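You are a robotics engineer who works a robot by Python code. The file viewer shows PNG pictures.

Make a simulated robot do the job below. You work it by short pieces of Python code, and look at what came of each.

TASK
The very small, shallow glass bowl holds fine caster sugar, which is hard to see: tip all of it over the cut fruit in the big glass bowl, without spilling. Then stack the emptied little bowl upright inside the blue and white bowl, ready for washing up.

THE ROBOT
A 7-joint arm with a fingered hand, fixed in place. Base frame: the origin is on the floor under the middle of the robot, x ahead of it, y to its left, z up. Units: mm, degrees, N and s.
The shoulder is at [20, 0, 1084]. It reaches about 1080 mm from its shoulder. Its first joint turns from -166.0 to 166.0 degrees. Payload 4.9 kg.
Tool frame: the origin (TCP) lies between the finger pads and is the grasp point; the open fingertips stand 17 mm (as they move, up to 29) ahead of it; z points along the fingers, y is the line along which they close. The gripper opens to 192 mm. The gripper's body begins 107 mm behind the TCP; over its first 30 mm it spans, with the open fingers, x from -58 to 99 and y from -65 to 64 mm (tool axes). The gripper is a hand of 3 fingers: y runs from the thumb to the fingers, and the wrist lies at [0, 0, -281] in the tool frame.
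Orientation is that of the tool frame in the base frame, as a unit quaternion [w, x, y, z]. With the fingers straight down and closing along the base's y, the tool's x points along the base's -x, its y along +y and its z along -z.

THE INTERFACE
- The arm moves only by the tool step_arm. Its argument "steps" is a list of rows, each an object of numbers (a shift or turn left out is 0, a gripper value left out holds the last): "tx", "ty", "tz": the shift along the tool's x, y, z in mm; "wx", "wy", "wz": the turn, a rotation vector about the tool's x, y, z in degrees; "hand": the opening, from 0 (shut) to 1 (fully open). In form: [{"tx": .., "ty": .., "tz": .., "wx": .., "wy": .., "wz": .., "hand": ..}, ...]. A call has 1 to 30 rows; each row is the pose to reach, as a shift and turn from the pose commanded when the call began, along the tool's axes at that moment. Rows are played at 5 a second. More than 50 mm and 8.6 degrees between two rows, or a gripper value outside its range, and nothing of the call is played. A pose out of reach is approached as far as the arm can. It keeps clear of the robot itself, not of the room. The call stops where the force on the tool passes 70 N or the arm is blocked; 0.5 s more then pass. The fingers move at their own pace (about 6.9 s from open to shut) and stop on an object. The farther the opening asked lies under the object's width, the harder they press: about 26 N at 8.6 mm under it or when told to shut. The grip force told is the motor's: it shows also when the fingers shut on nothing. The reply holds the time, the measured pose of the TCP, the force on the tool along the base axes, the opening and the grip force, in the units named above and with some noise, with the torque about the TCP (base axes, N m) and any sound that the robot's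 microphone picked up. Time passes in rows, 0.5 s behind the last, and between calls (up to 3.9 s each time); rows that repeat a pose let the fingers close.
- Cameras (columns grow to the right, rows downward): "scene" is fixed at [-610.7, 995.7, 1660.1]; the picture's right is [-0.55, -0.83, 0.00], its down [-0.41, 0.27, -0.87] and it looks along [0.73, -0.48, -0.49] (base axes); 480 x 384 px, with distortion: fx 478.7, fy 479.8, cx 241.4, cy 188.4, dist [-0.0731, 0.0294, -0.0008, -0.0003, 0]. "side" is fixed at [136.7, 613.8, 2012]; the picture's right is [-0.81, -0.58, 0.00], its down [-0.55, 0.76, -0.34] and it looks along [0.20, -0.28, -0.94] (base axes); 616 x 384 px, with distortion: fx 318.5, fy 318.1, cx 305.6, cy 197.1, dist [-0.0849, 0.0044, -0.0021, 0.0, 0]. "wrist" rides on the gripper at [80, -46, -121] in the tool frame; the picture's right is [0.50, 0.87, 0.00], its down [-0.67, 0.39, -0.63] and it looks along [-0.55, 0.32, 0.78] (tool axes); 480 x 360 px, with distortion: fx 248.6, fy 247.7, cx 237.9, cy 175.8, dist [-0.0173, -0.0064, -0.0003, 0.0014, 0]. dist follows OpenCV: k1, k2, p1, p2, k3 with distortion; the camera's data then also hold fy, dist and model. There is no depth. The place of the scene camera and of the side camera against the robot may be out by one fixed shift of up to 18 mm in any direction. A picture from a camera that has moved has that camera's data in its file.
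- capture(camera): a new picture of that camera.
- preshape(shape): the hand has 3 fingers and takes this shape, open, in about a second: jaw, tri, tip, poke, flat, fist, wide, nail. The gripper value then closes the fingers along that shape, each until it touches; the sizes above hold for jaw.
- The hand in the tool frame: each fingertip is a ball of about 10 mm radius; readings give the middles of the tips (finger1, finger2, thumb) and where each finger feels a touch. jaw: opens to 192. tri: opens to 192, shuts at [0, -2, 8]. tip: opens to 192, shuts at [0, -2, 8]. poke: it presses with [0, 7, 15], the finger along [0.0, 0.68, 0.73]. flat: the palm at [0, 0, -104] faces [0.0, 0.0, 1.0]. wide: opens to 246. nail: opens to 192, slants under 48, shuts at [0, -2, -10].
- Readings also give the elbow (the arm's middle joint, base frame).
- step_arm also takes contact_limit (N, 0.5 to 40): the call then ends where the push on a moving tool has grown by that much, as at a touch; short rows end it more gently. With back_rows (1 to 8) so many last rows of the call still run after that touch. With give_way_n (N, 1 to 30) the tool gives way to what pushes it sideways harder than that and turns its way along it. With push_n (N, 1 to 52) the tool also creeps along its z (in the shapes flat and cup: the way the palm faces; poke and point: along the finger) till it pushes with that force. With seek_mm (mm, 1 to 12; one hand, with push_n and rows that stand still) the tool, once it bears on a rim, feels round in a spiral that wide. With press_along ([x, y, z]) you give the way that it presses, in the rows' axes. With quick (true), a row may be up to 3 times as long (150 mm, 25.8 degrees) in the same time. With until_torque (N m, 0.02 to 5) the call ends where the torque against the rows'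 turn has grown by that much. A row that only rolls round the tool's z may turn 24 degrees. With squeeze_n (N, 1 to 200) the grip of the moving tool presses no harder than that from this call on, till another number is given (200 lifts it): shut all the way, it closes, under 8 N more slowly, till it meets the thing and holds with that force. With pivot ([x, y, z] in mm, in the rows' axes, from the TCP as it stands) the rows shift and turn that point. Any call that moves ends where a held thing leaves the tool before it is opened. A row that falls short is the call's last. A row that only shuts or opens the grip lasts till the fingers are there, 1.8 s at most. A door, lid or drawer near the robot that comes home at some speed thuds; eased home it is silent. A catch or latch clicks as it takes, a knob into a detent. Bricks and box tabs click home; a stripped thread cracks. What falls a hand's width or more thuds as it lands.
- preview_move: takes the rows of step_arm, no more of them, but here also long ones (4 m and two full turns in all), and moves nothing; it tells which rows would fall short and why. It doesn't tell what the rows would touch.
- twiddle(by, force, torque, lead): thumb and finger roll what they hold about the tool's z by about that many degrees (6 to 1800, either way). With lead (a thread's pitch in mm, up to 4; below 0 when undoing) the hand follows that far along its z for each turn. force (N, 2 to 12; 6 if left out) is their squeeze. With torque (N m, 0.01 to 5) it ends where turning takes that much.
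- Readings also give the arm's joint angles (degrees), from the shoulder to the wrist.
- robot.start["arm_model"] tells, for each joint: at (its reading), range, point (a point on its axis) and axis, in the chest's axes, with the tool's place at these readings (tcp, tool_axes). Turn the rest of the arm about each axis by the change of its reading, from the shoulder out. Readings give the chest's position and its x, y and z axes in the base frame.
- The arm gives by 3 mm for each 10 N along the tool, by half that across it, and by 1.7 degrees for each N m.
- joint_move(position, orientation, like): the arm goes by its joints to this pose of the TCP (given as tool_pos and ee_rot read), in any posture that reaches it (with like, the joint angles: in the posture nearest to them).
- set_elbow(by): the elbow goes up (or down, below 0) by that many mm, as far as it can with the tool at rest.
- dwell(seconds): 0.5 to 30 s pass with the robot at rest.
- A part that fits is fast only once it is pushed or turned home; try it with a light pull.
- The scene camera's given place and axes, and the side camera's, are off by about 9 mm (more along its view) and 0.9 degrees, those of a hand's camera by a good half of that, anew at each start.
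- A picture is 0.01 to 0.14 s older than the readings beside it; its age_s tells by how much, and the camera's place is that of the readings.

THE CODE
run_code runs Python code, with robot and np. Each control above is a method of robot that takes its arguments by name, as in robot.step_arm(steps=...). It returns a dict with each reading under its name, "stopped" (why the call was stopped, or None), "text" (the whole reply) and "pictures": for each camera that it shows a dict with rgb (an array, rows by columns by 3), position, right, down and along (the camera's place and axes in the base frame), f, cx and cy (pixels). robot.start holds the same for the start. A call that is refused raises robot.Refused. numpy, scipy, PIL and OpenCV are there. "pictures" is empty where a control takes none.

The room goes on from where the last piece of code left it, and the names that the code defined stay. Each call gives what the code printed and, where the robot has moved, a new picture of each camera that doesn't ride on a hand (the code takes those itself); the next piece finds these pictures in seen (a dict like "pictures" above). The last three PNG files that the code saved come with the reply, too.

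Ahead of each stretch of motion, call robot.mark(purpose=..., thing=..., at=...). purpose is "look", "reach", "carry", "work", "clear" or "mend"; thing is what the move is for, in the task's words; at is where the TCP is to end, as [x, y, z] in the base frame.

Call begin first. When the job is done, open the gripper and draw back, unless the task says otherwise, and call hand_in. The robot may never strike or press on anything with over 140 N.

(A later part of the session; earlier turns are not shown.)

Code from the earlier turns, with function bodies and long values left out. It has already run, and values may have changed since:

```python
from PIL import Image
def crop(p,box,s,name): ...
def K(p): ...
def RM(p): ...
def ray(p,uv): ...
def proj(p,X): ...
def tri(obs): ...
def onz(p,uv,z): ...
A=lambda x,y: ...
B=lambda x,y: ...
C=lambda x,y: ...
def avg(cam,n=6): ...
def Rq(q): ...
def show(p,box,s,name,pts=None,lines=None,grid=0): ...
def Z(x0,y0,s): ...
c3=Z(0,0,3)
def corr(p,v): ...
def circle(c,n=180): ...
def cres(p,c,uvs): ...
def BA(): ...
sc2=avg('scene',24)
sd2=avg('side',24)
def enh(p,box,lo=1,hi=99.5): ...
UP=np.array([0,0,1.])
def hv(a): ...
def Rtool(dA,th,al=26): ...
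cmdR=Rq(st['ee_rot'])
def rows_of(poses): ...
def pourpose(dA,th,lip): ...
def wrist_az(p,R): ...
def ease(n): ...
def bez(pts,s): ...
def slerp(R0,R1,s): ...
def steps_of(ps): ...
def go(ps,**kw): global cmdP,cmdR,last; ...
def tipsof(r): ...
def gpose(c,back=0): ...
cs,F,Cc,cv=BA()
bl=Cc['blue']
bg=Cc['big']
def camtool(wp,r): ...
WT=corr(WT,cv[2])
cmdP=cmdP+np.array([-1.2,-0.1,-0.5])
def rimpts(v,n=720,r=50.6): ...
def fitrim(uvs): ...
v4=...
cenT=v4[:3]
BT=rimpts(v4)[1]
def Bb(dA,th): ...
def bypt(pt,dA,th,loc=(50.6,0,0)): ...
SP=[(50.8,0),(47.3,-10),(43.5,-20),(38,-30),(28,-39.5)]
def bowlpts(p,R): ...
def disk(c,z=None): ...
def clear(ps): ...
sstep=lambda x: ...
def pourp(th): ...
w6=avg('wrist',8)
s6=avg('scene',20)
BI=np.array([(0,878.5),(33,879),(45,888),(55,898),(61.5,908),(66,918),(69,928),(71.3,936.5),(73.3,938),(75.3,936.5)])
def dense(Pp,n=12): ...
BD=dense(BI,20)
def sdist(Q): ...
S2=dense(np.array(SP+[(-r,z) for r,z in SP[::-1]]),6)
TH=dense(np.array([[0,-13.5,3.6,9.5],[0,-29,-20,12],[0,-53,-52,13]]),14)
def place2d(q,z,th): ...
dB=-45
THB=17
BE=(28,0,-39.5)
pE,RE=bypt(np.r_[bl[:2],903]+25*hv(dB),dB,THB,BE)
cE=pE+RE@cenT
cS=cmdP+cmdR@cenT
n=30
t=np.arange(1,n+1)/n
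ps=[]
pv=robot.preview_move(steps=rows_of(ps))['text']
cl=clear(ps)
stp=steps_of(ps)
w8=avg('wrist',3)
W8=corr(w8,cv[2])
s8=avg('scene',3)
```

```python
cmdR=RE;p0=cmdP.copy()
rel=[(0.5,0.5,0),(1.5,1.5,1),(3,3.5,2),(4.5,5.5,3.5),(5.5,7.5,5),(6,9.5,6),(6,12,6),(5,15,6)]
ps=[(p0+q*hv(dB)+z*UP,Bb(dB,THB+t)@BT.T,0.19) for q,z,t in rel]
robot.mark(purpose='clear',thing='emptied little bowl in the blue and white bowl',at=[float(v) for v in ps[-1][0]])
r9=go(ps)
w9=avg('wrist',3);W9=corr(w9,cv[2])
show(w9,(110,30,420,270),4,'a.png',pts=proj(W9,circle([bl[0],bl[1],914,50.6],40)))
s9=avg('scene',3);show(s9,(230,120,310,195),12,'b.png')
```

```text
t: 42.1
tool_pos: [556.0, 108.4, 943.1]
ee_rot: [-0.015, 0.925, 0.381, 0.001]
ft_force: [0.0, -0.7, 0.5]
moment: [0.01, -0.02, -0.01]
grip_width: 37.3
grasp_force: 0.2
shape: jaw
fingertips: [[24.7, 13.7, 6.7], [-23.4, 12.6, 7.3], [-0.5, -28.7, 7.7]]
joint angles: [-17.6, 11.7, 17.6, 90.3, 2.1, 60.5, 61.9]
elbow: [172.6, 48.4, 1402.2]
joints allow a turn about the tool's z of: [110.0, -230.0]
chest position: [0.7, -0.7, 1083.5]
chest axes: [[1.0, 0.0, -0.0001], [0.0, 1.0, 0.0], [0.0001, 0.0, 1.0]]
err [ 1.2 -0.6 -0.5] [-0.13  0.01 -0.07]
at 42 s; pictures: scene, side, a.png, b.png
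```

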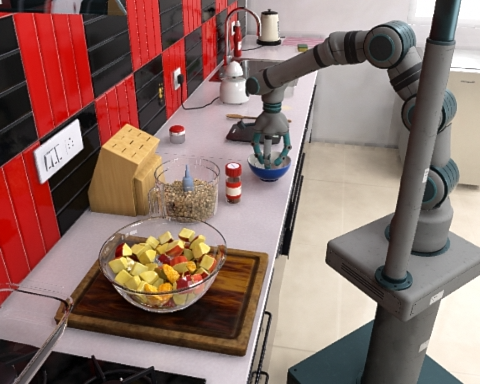

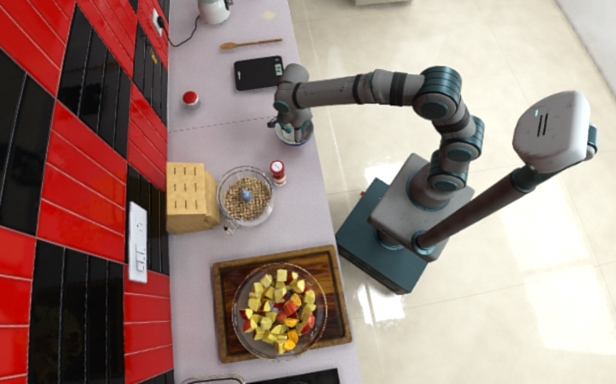

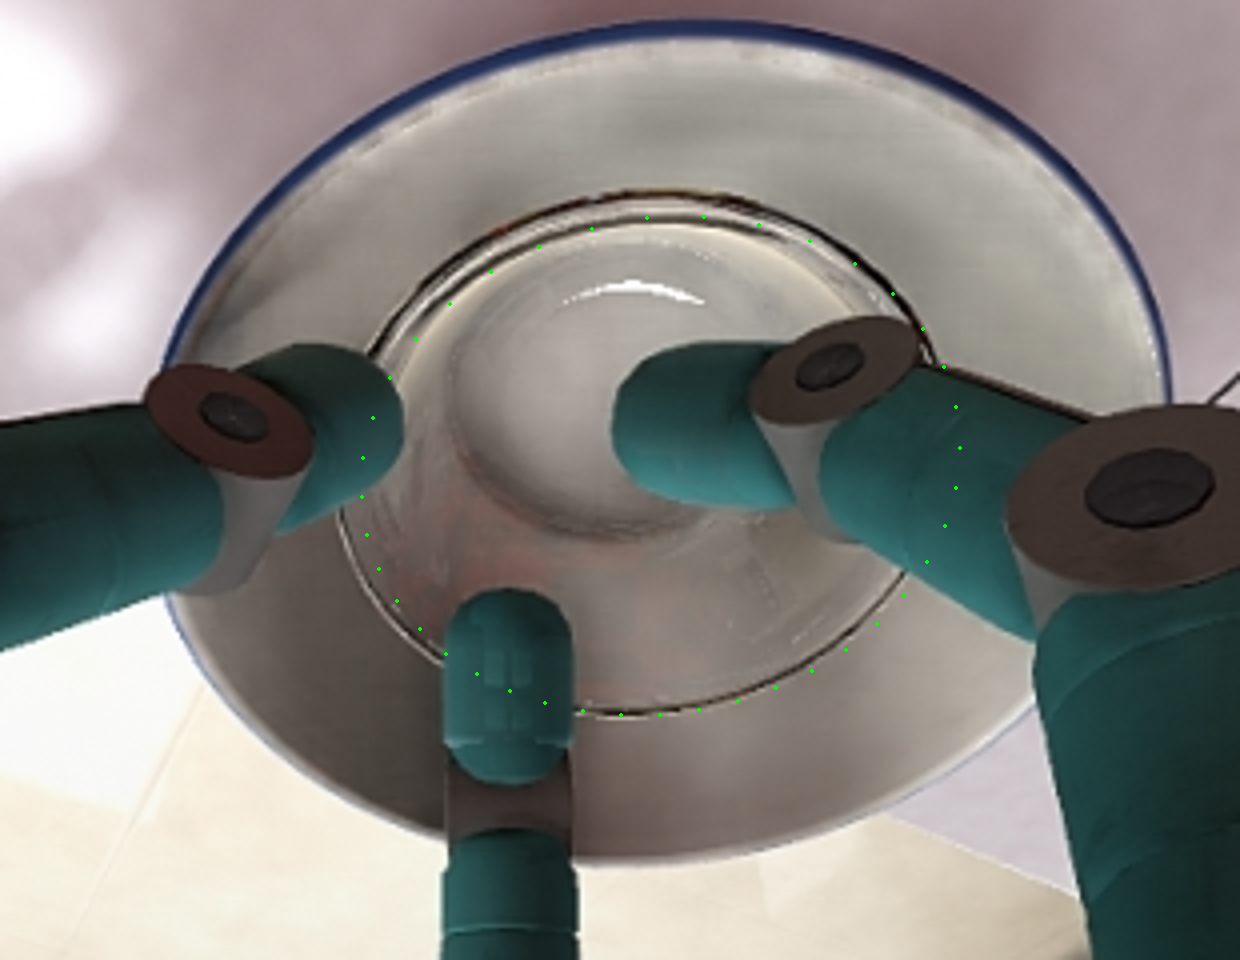

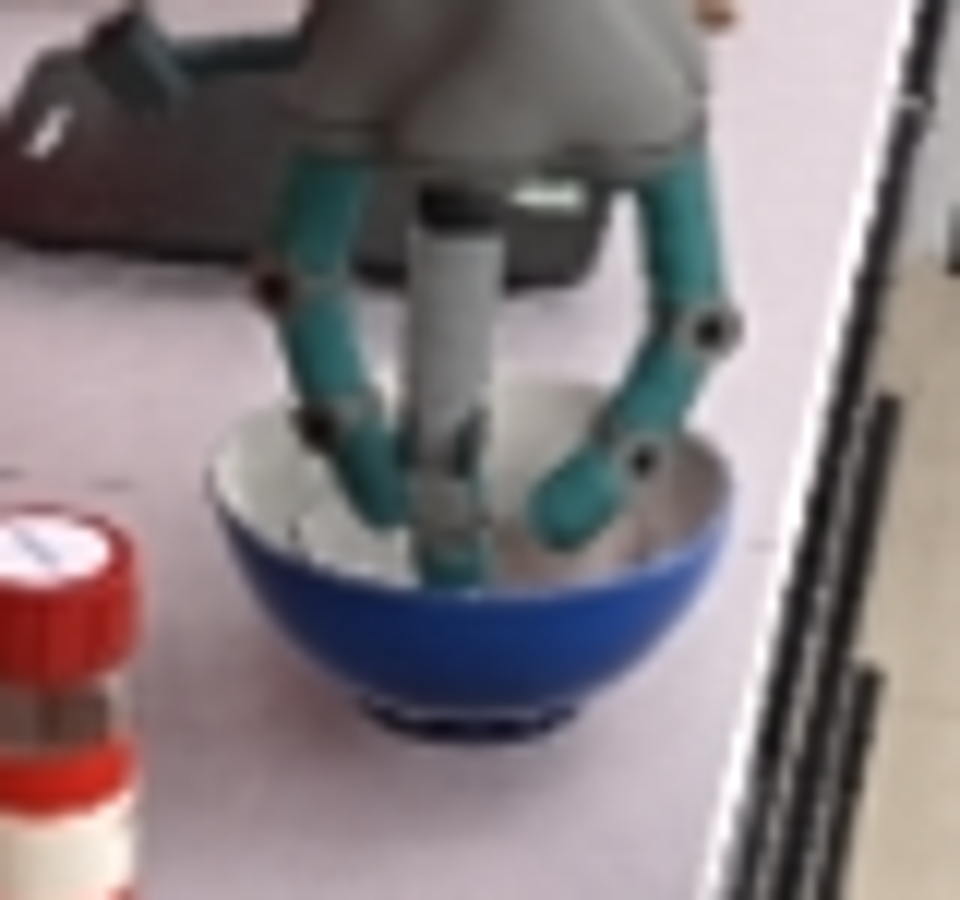

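```python
end=np.array([540,-50,1160.])
ps=[]
n=20
for i in range(1,n+1):
    t=i/n;s=0.6*sstep(t)+0.4*(1-(1-t)**2)
    p=bez([cmdP,cmdP+[3,-3,160],end],s)
    ps.append((p,cmdR,0.19 if p[2]<970 else 1.0))
robot.mark(purpose='clear',thing='blue and white bowl with the little bowl in it',at=[float(v) for v in end])
r10=go(ps)
wf=avg('wrist',4);sf=avg('scene',12);df=avg('side',12)
show(wf,(0,0,480,360),2,'a.png')
def pair(a,b,box,s,name):
    A_=Image.fromarray(a['rgb']).crop(box);B_=Image.fromarray(b['rgb']).crop(box)
    im=Image.new('RGB',(A_.width*2,A_.height));im.paste(A_,(0,0));im.paste(B_,(A_.width,0))
    im.resize((im.width*s,im.height*s),Image.BICUBIC).save(name)
pair(sd2,df,(200,100,360,380),4,'b.png')
pair(sc2,sf,(60,120,305,365),3,'c.png')
```

```text
t: 46.4
tool_pos: [541.9, -50.3, 1160.8]
ee_rot: [-0.015, 0.924, 0.381, 0.002]
ft_force: [-0.8, -0.1, -0.3]
moment: [0.0, 0.0, -0.03]
grip_width: 191.8
grasp_force: 0.1
shape: jaw
fingertips: [[92.0, 52.5, 8.0], [-92.1, 53.7, 6.5], [0.1, -105.7, 8.3]]
joint angles: [-1.1, 6.2, 7.2, 80.2, 1.7, 87.0, 46.2]
elbow: [120.0, 2.6, 1429.1]
joints allow a turn about the tool's z of: [120.0, -210.0]
chest position: [0.7, -0.7, 1083.5]
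chest axes: [[1.0, 0.0, -0.0001], [0.0, 1.0, 0.0], [0.0001, 0.0, 1.0]]
err [ 1.9 -0.3  0.8] [-0.17  0.11 -0.12]
at 46 s; pictures: scene, side, a.png, b.png, c.png
```

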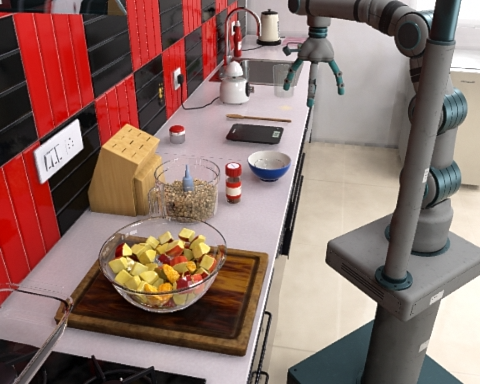

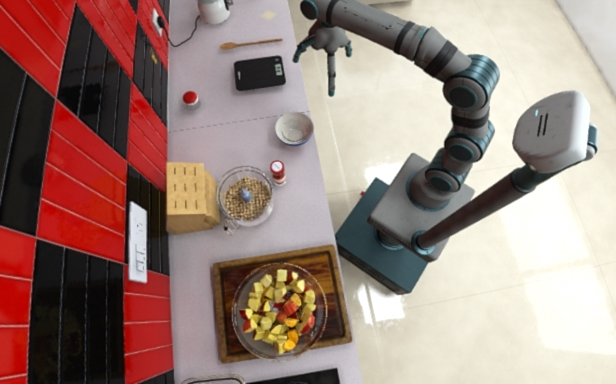

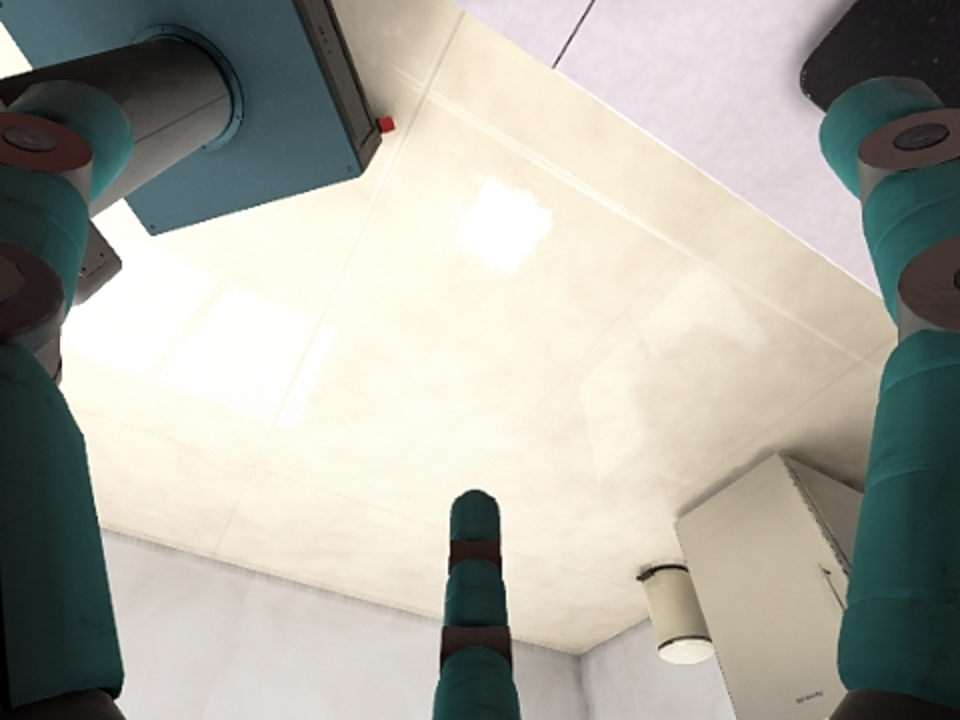

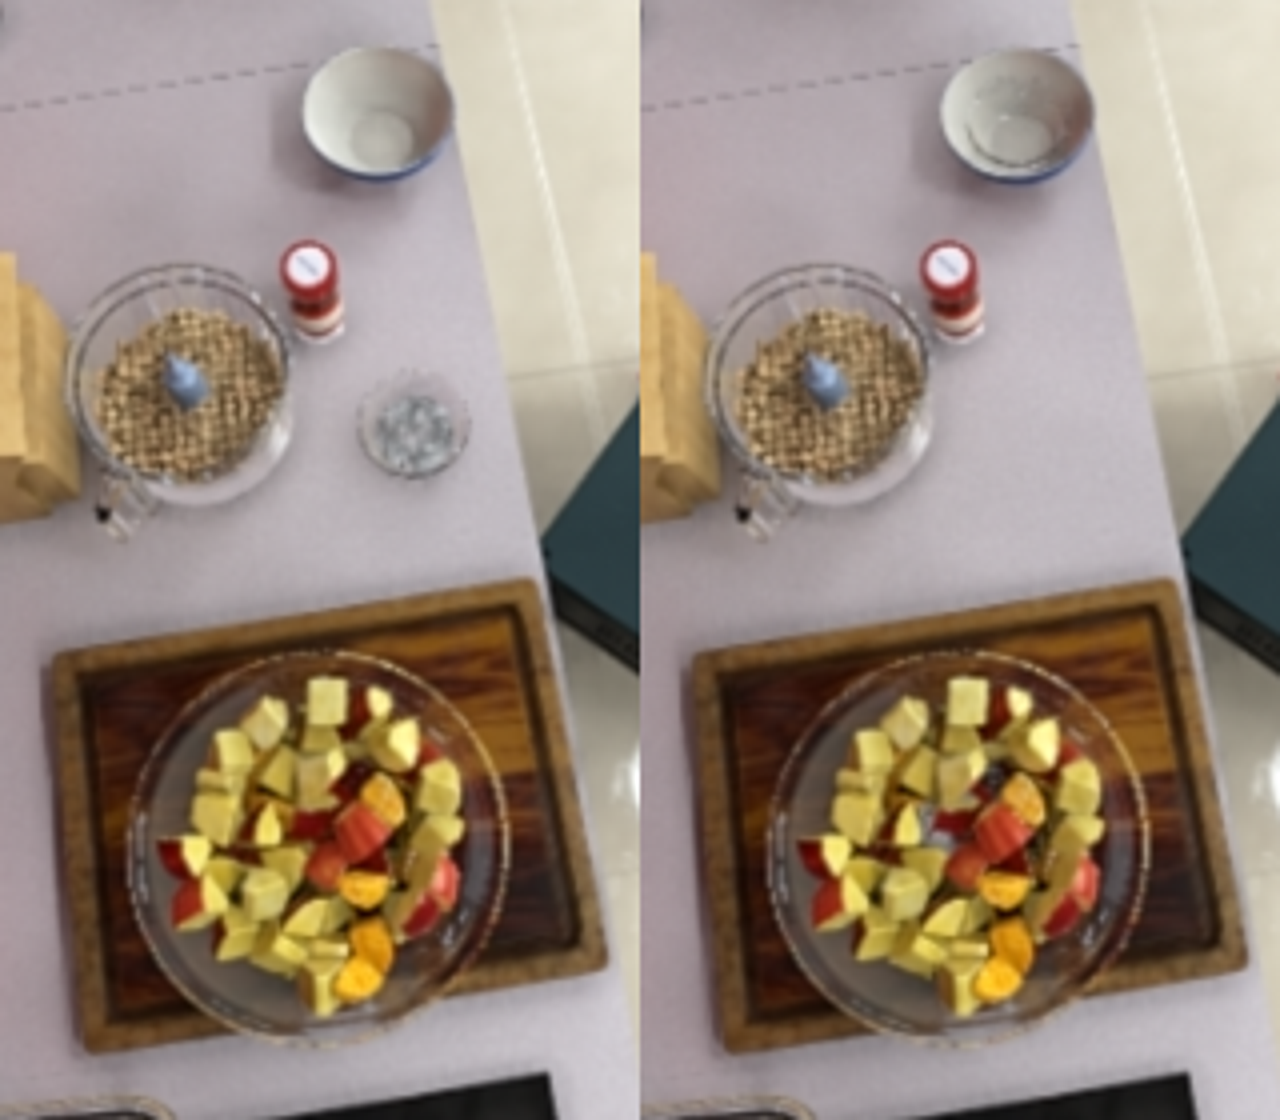

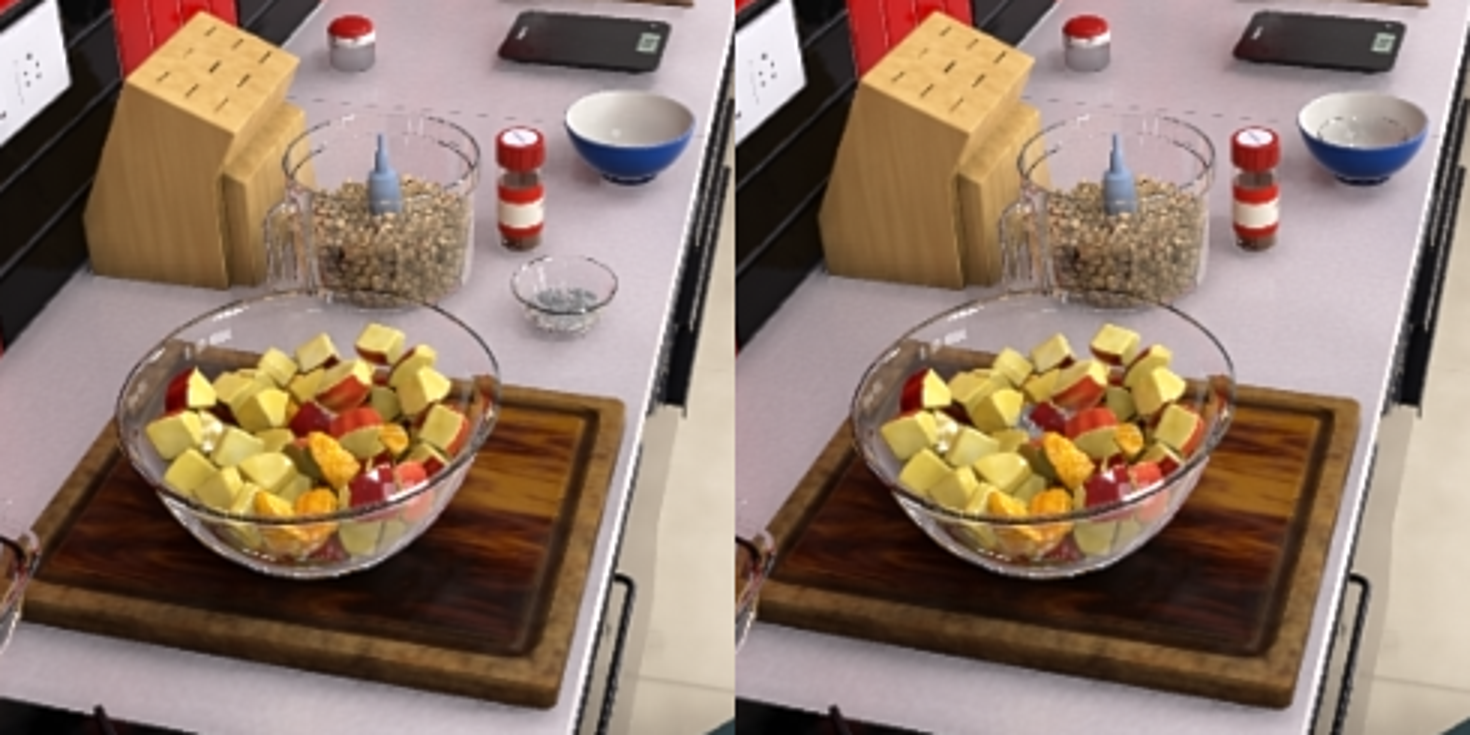

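Request:
hand_in()

```text
Handed in.
```

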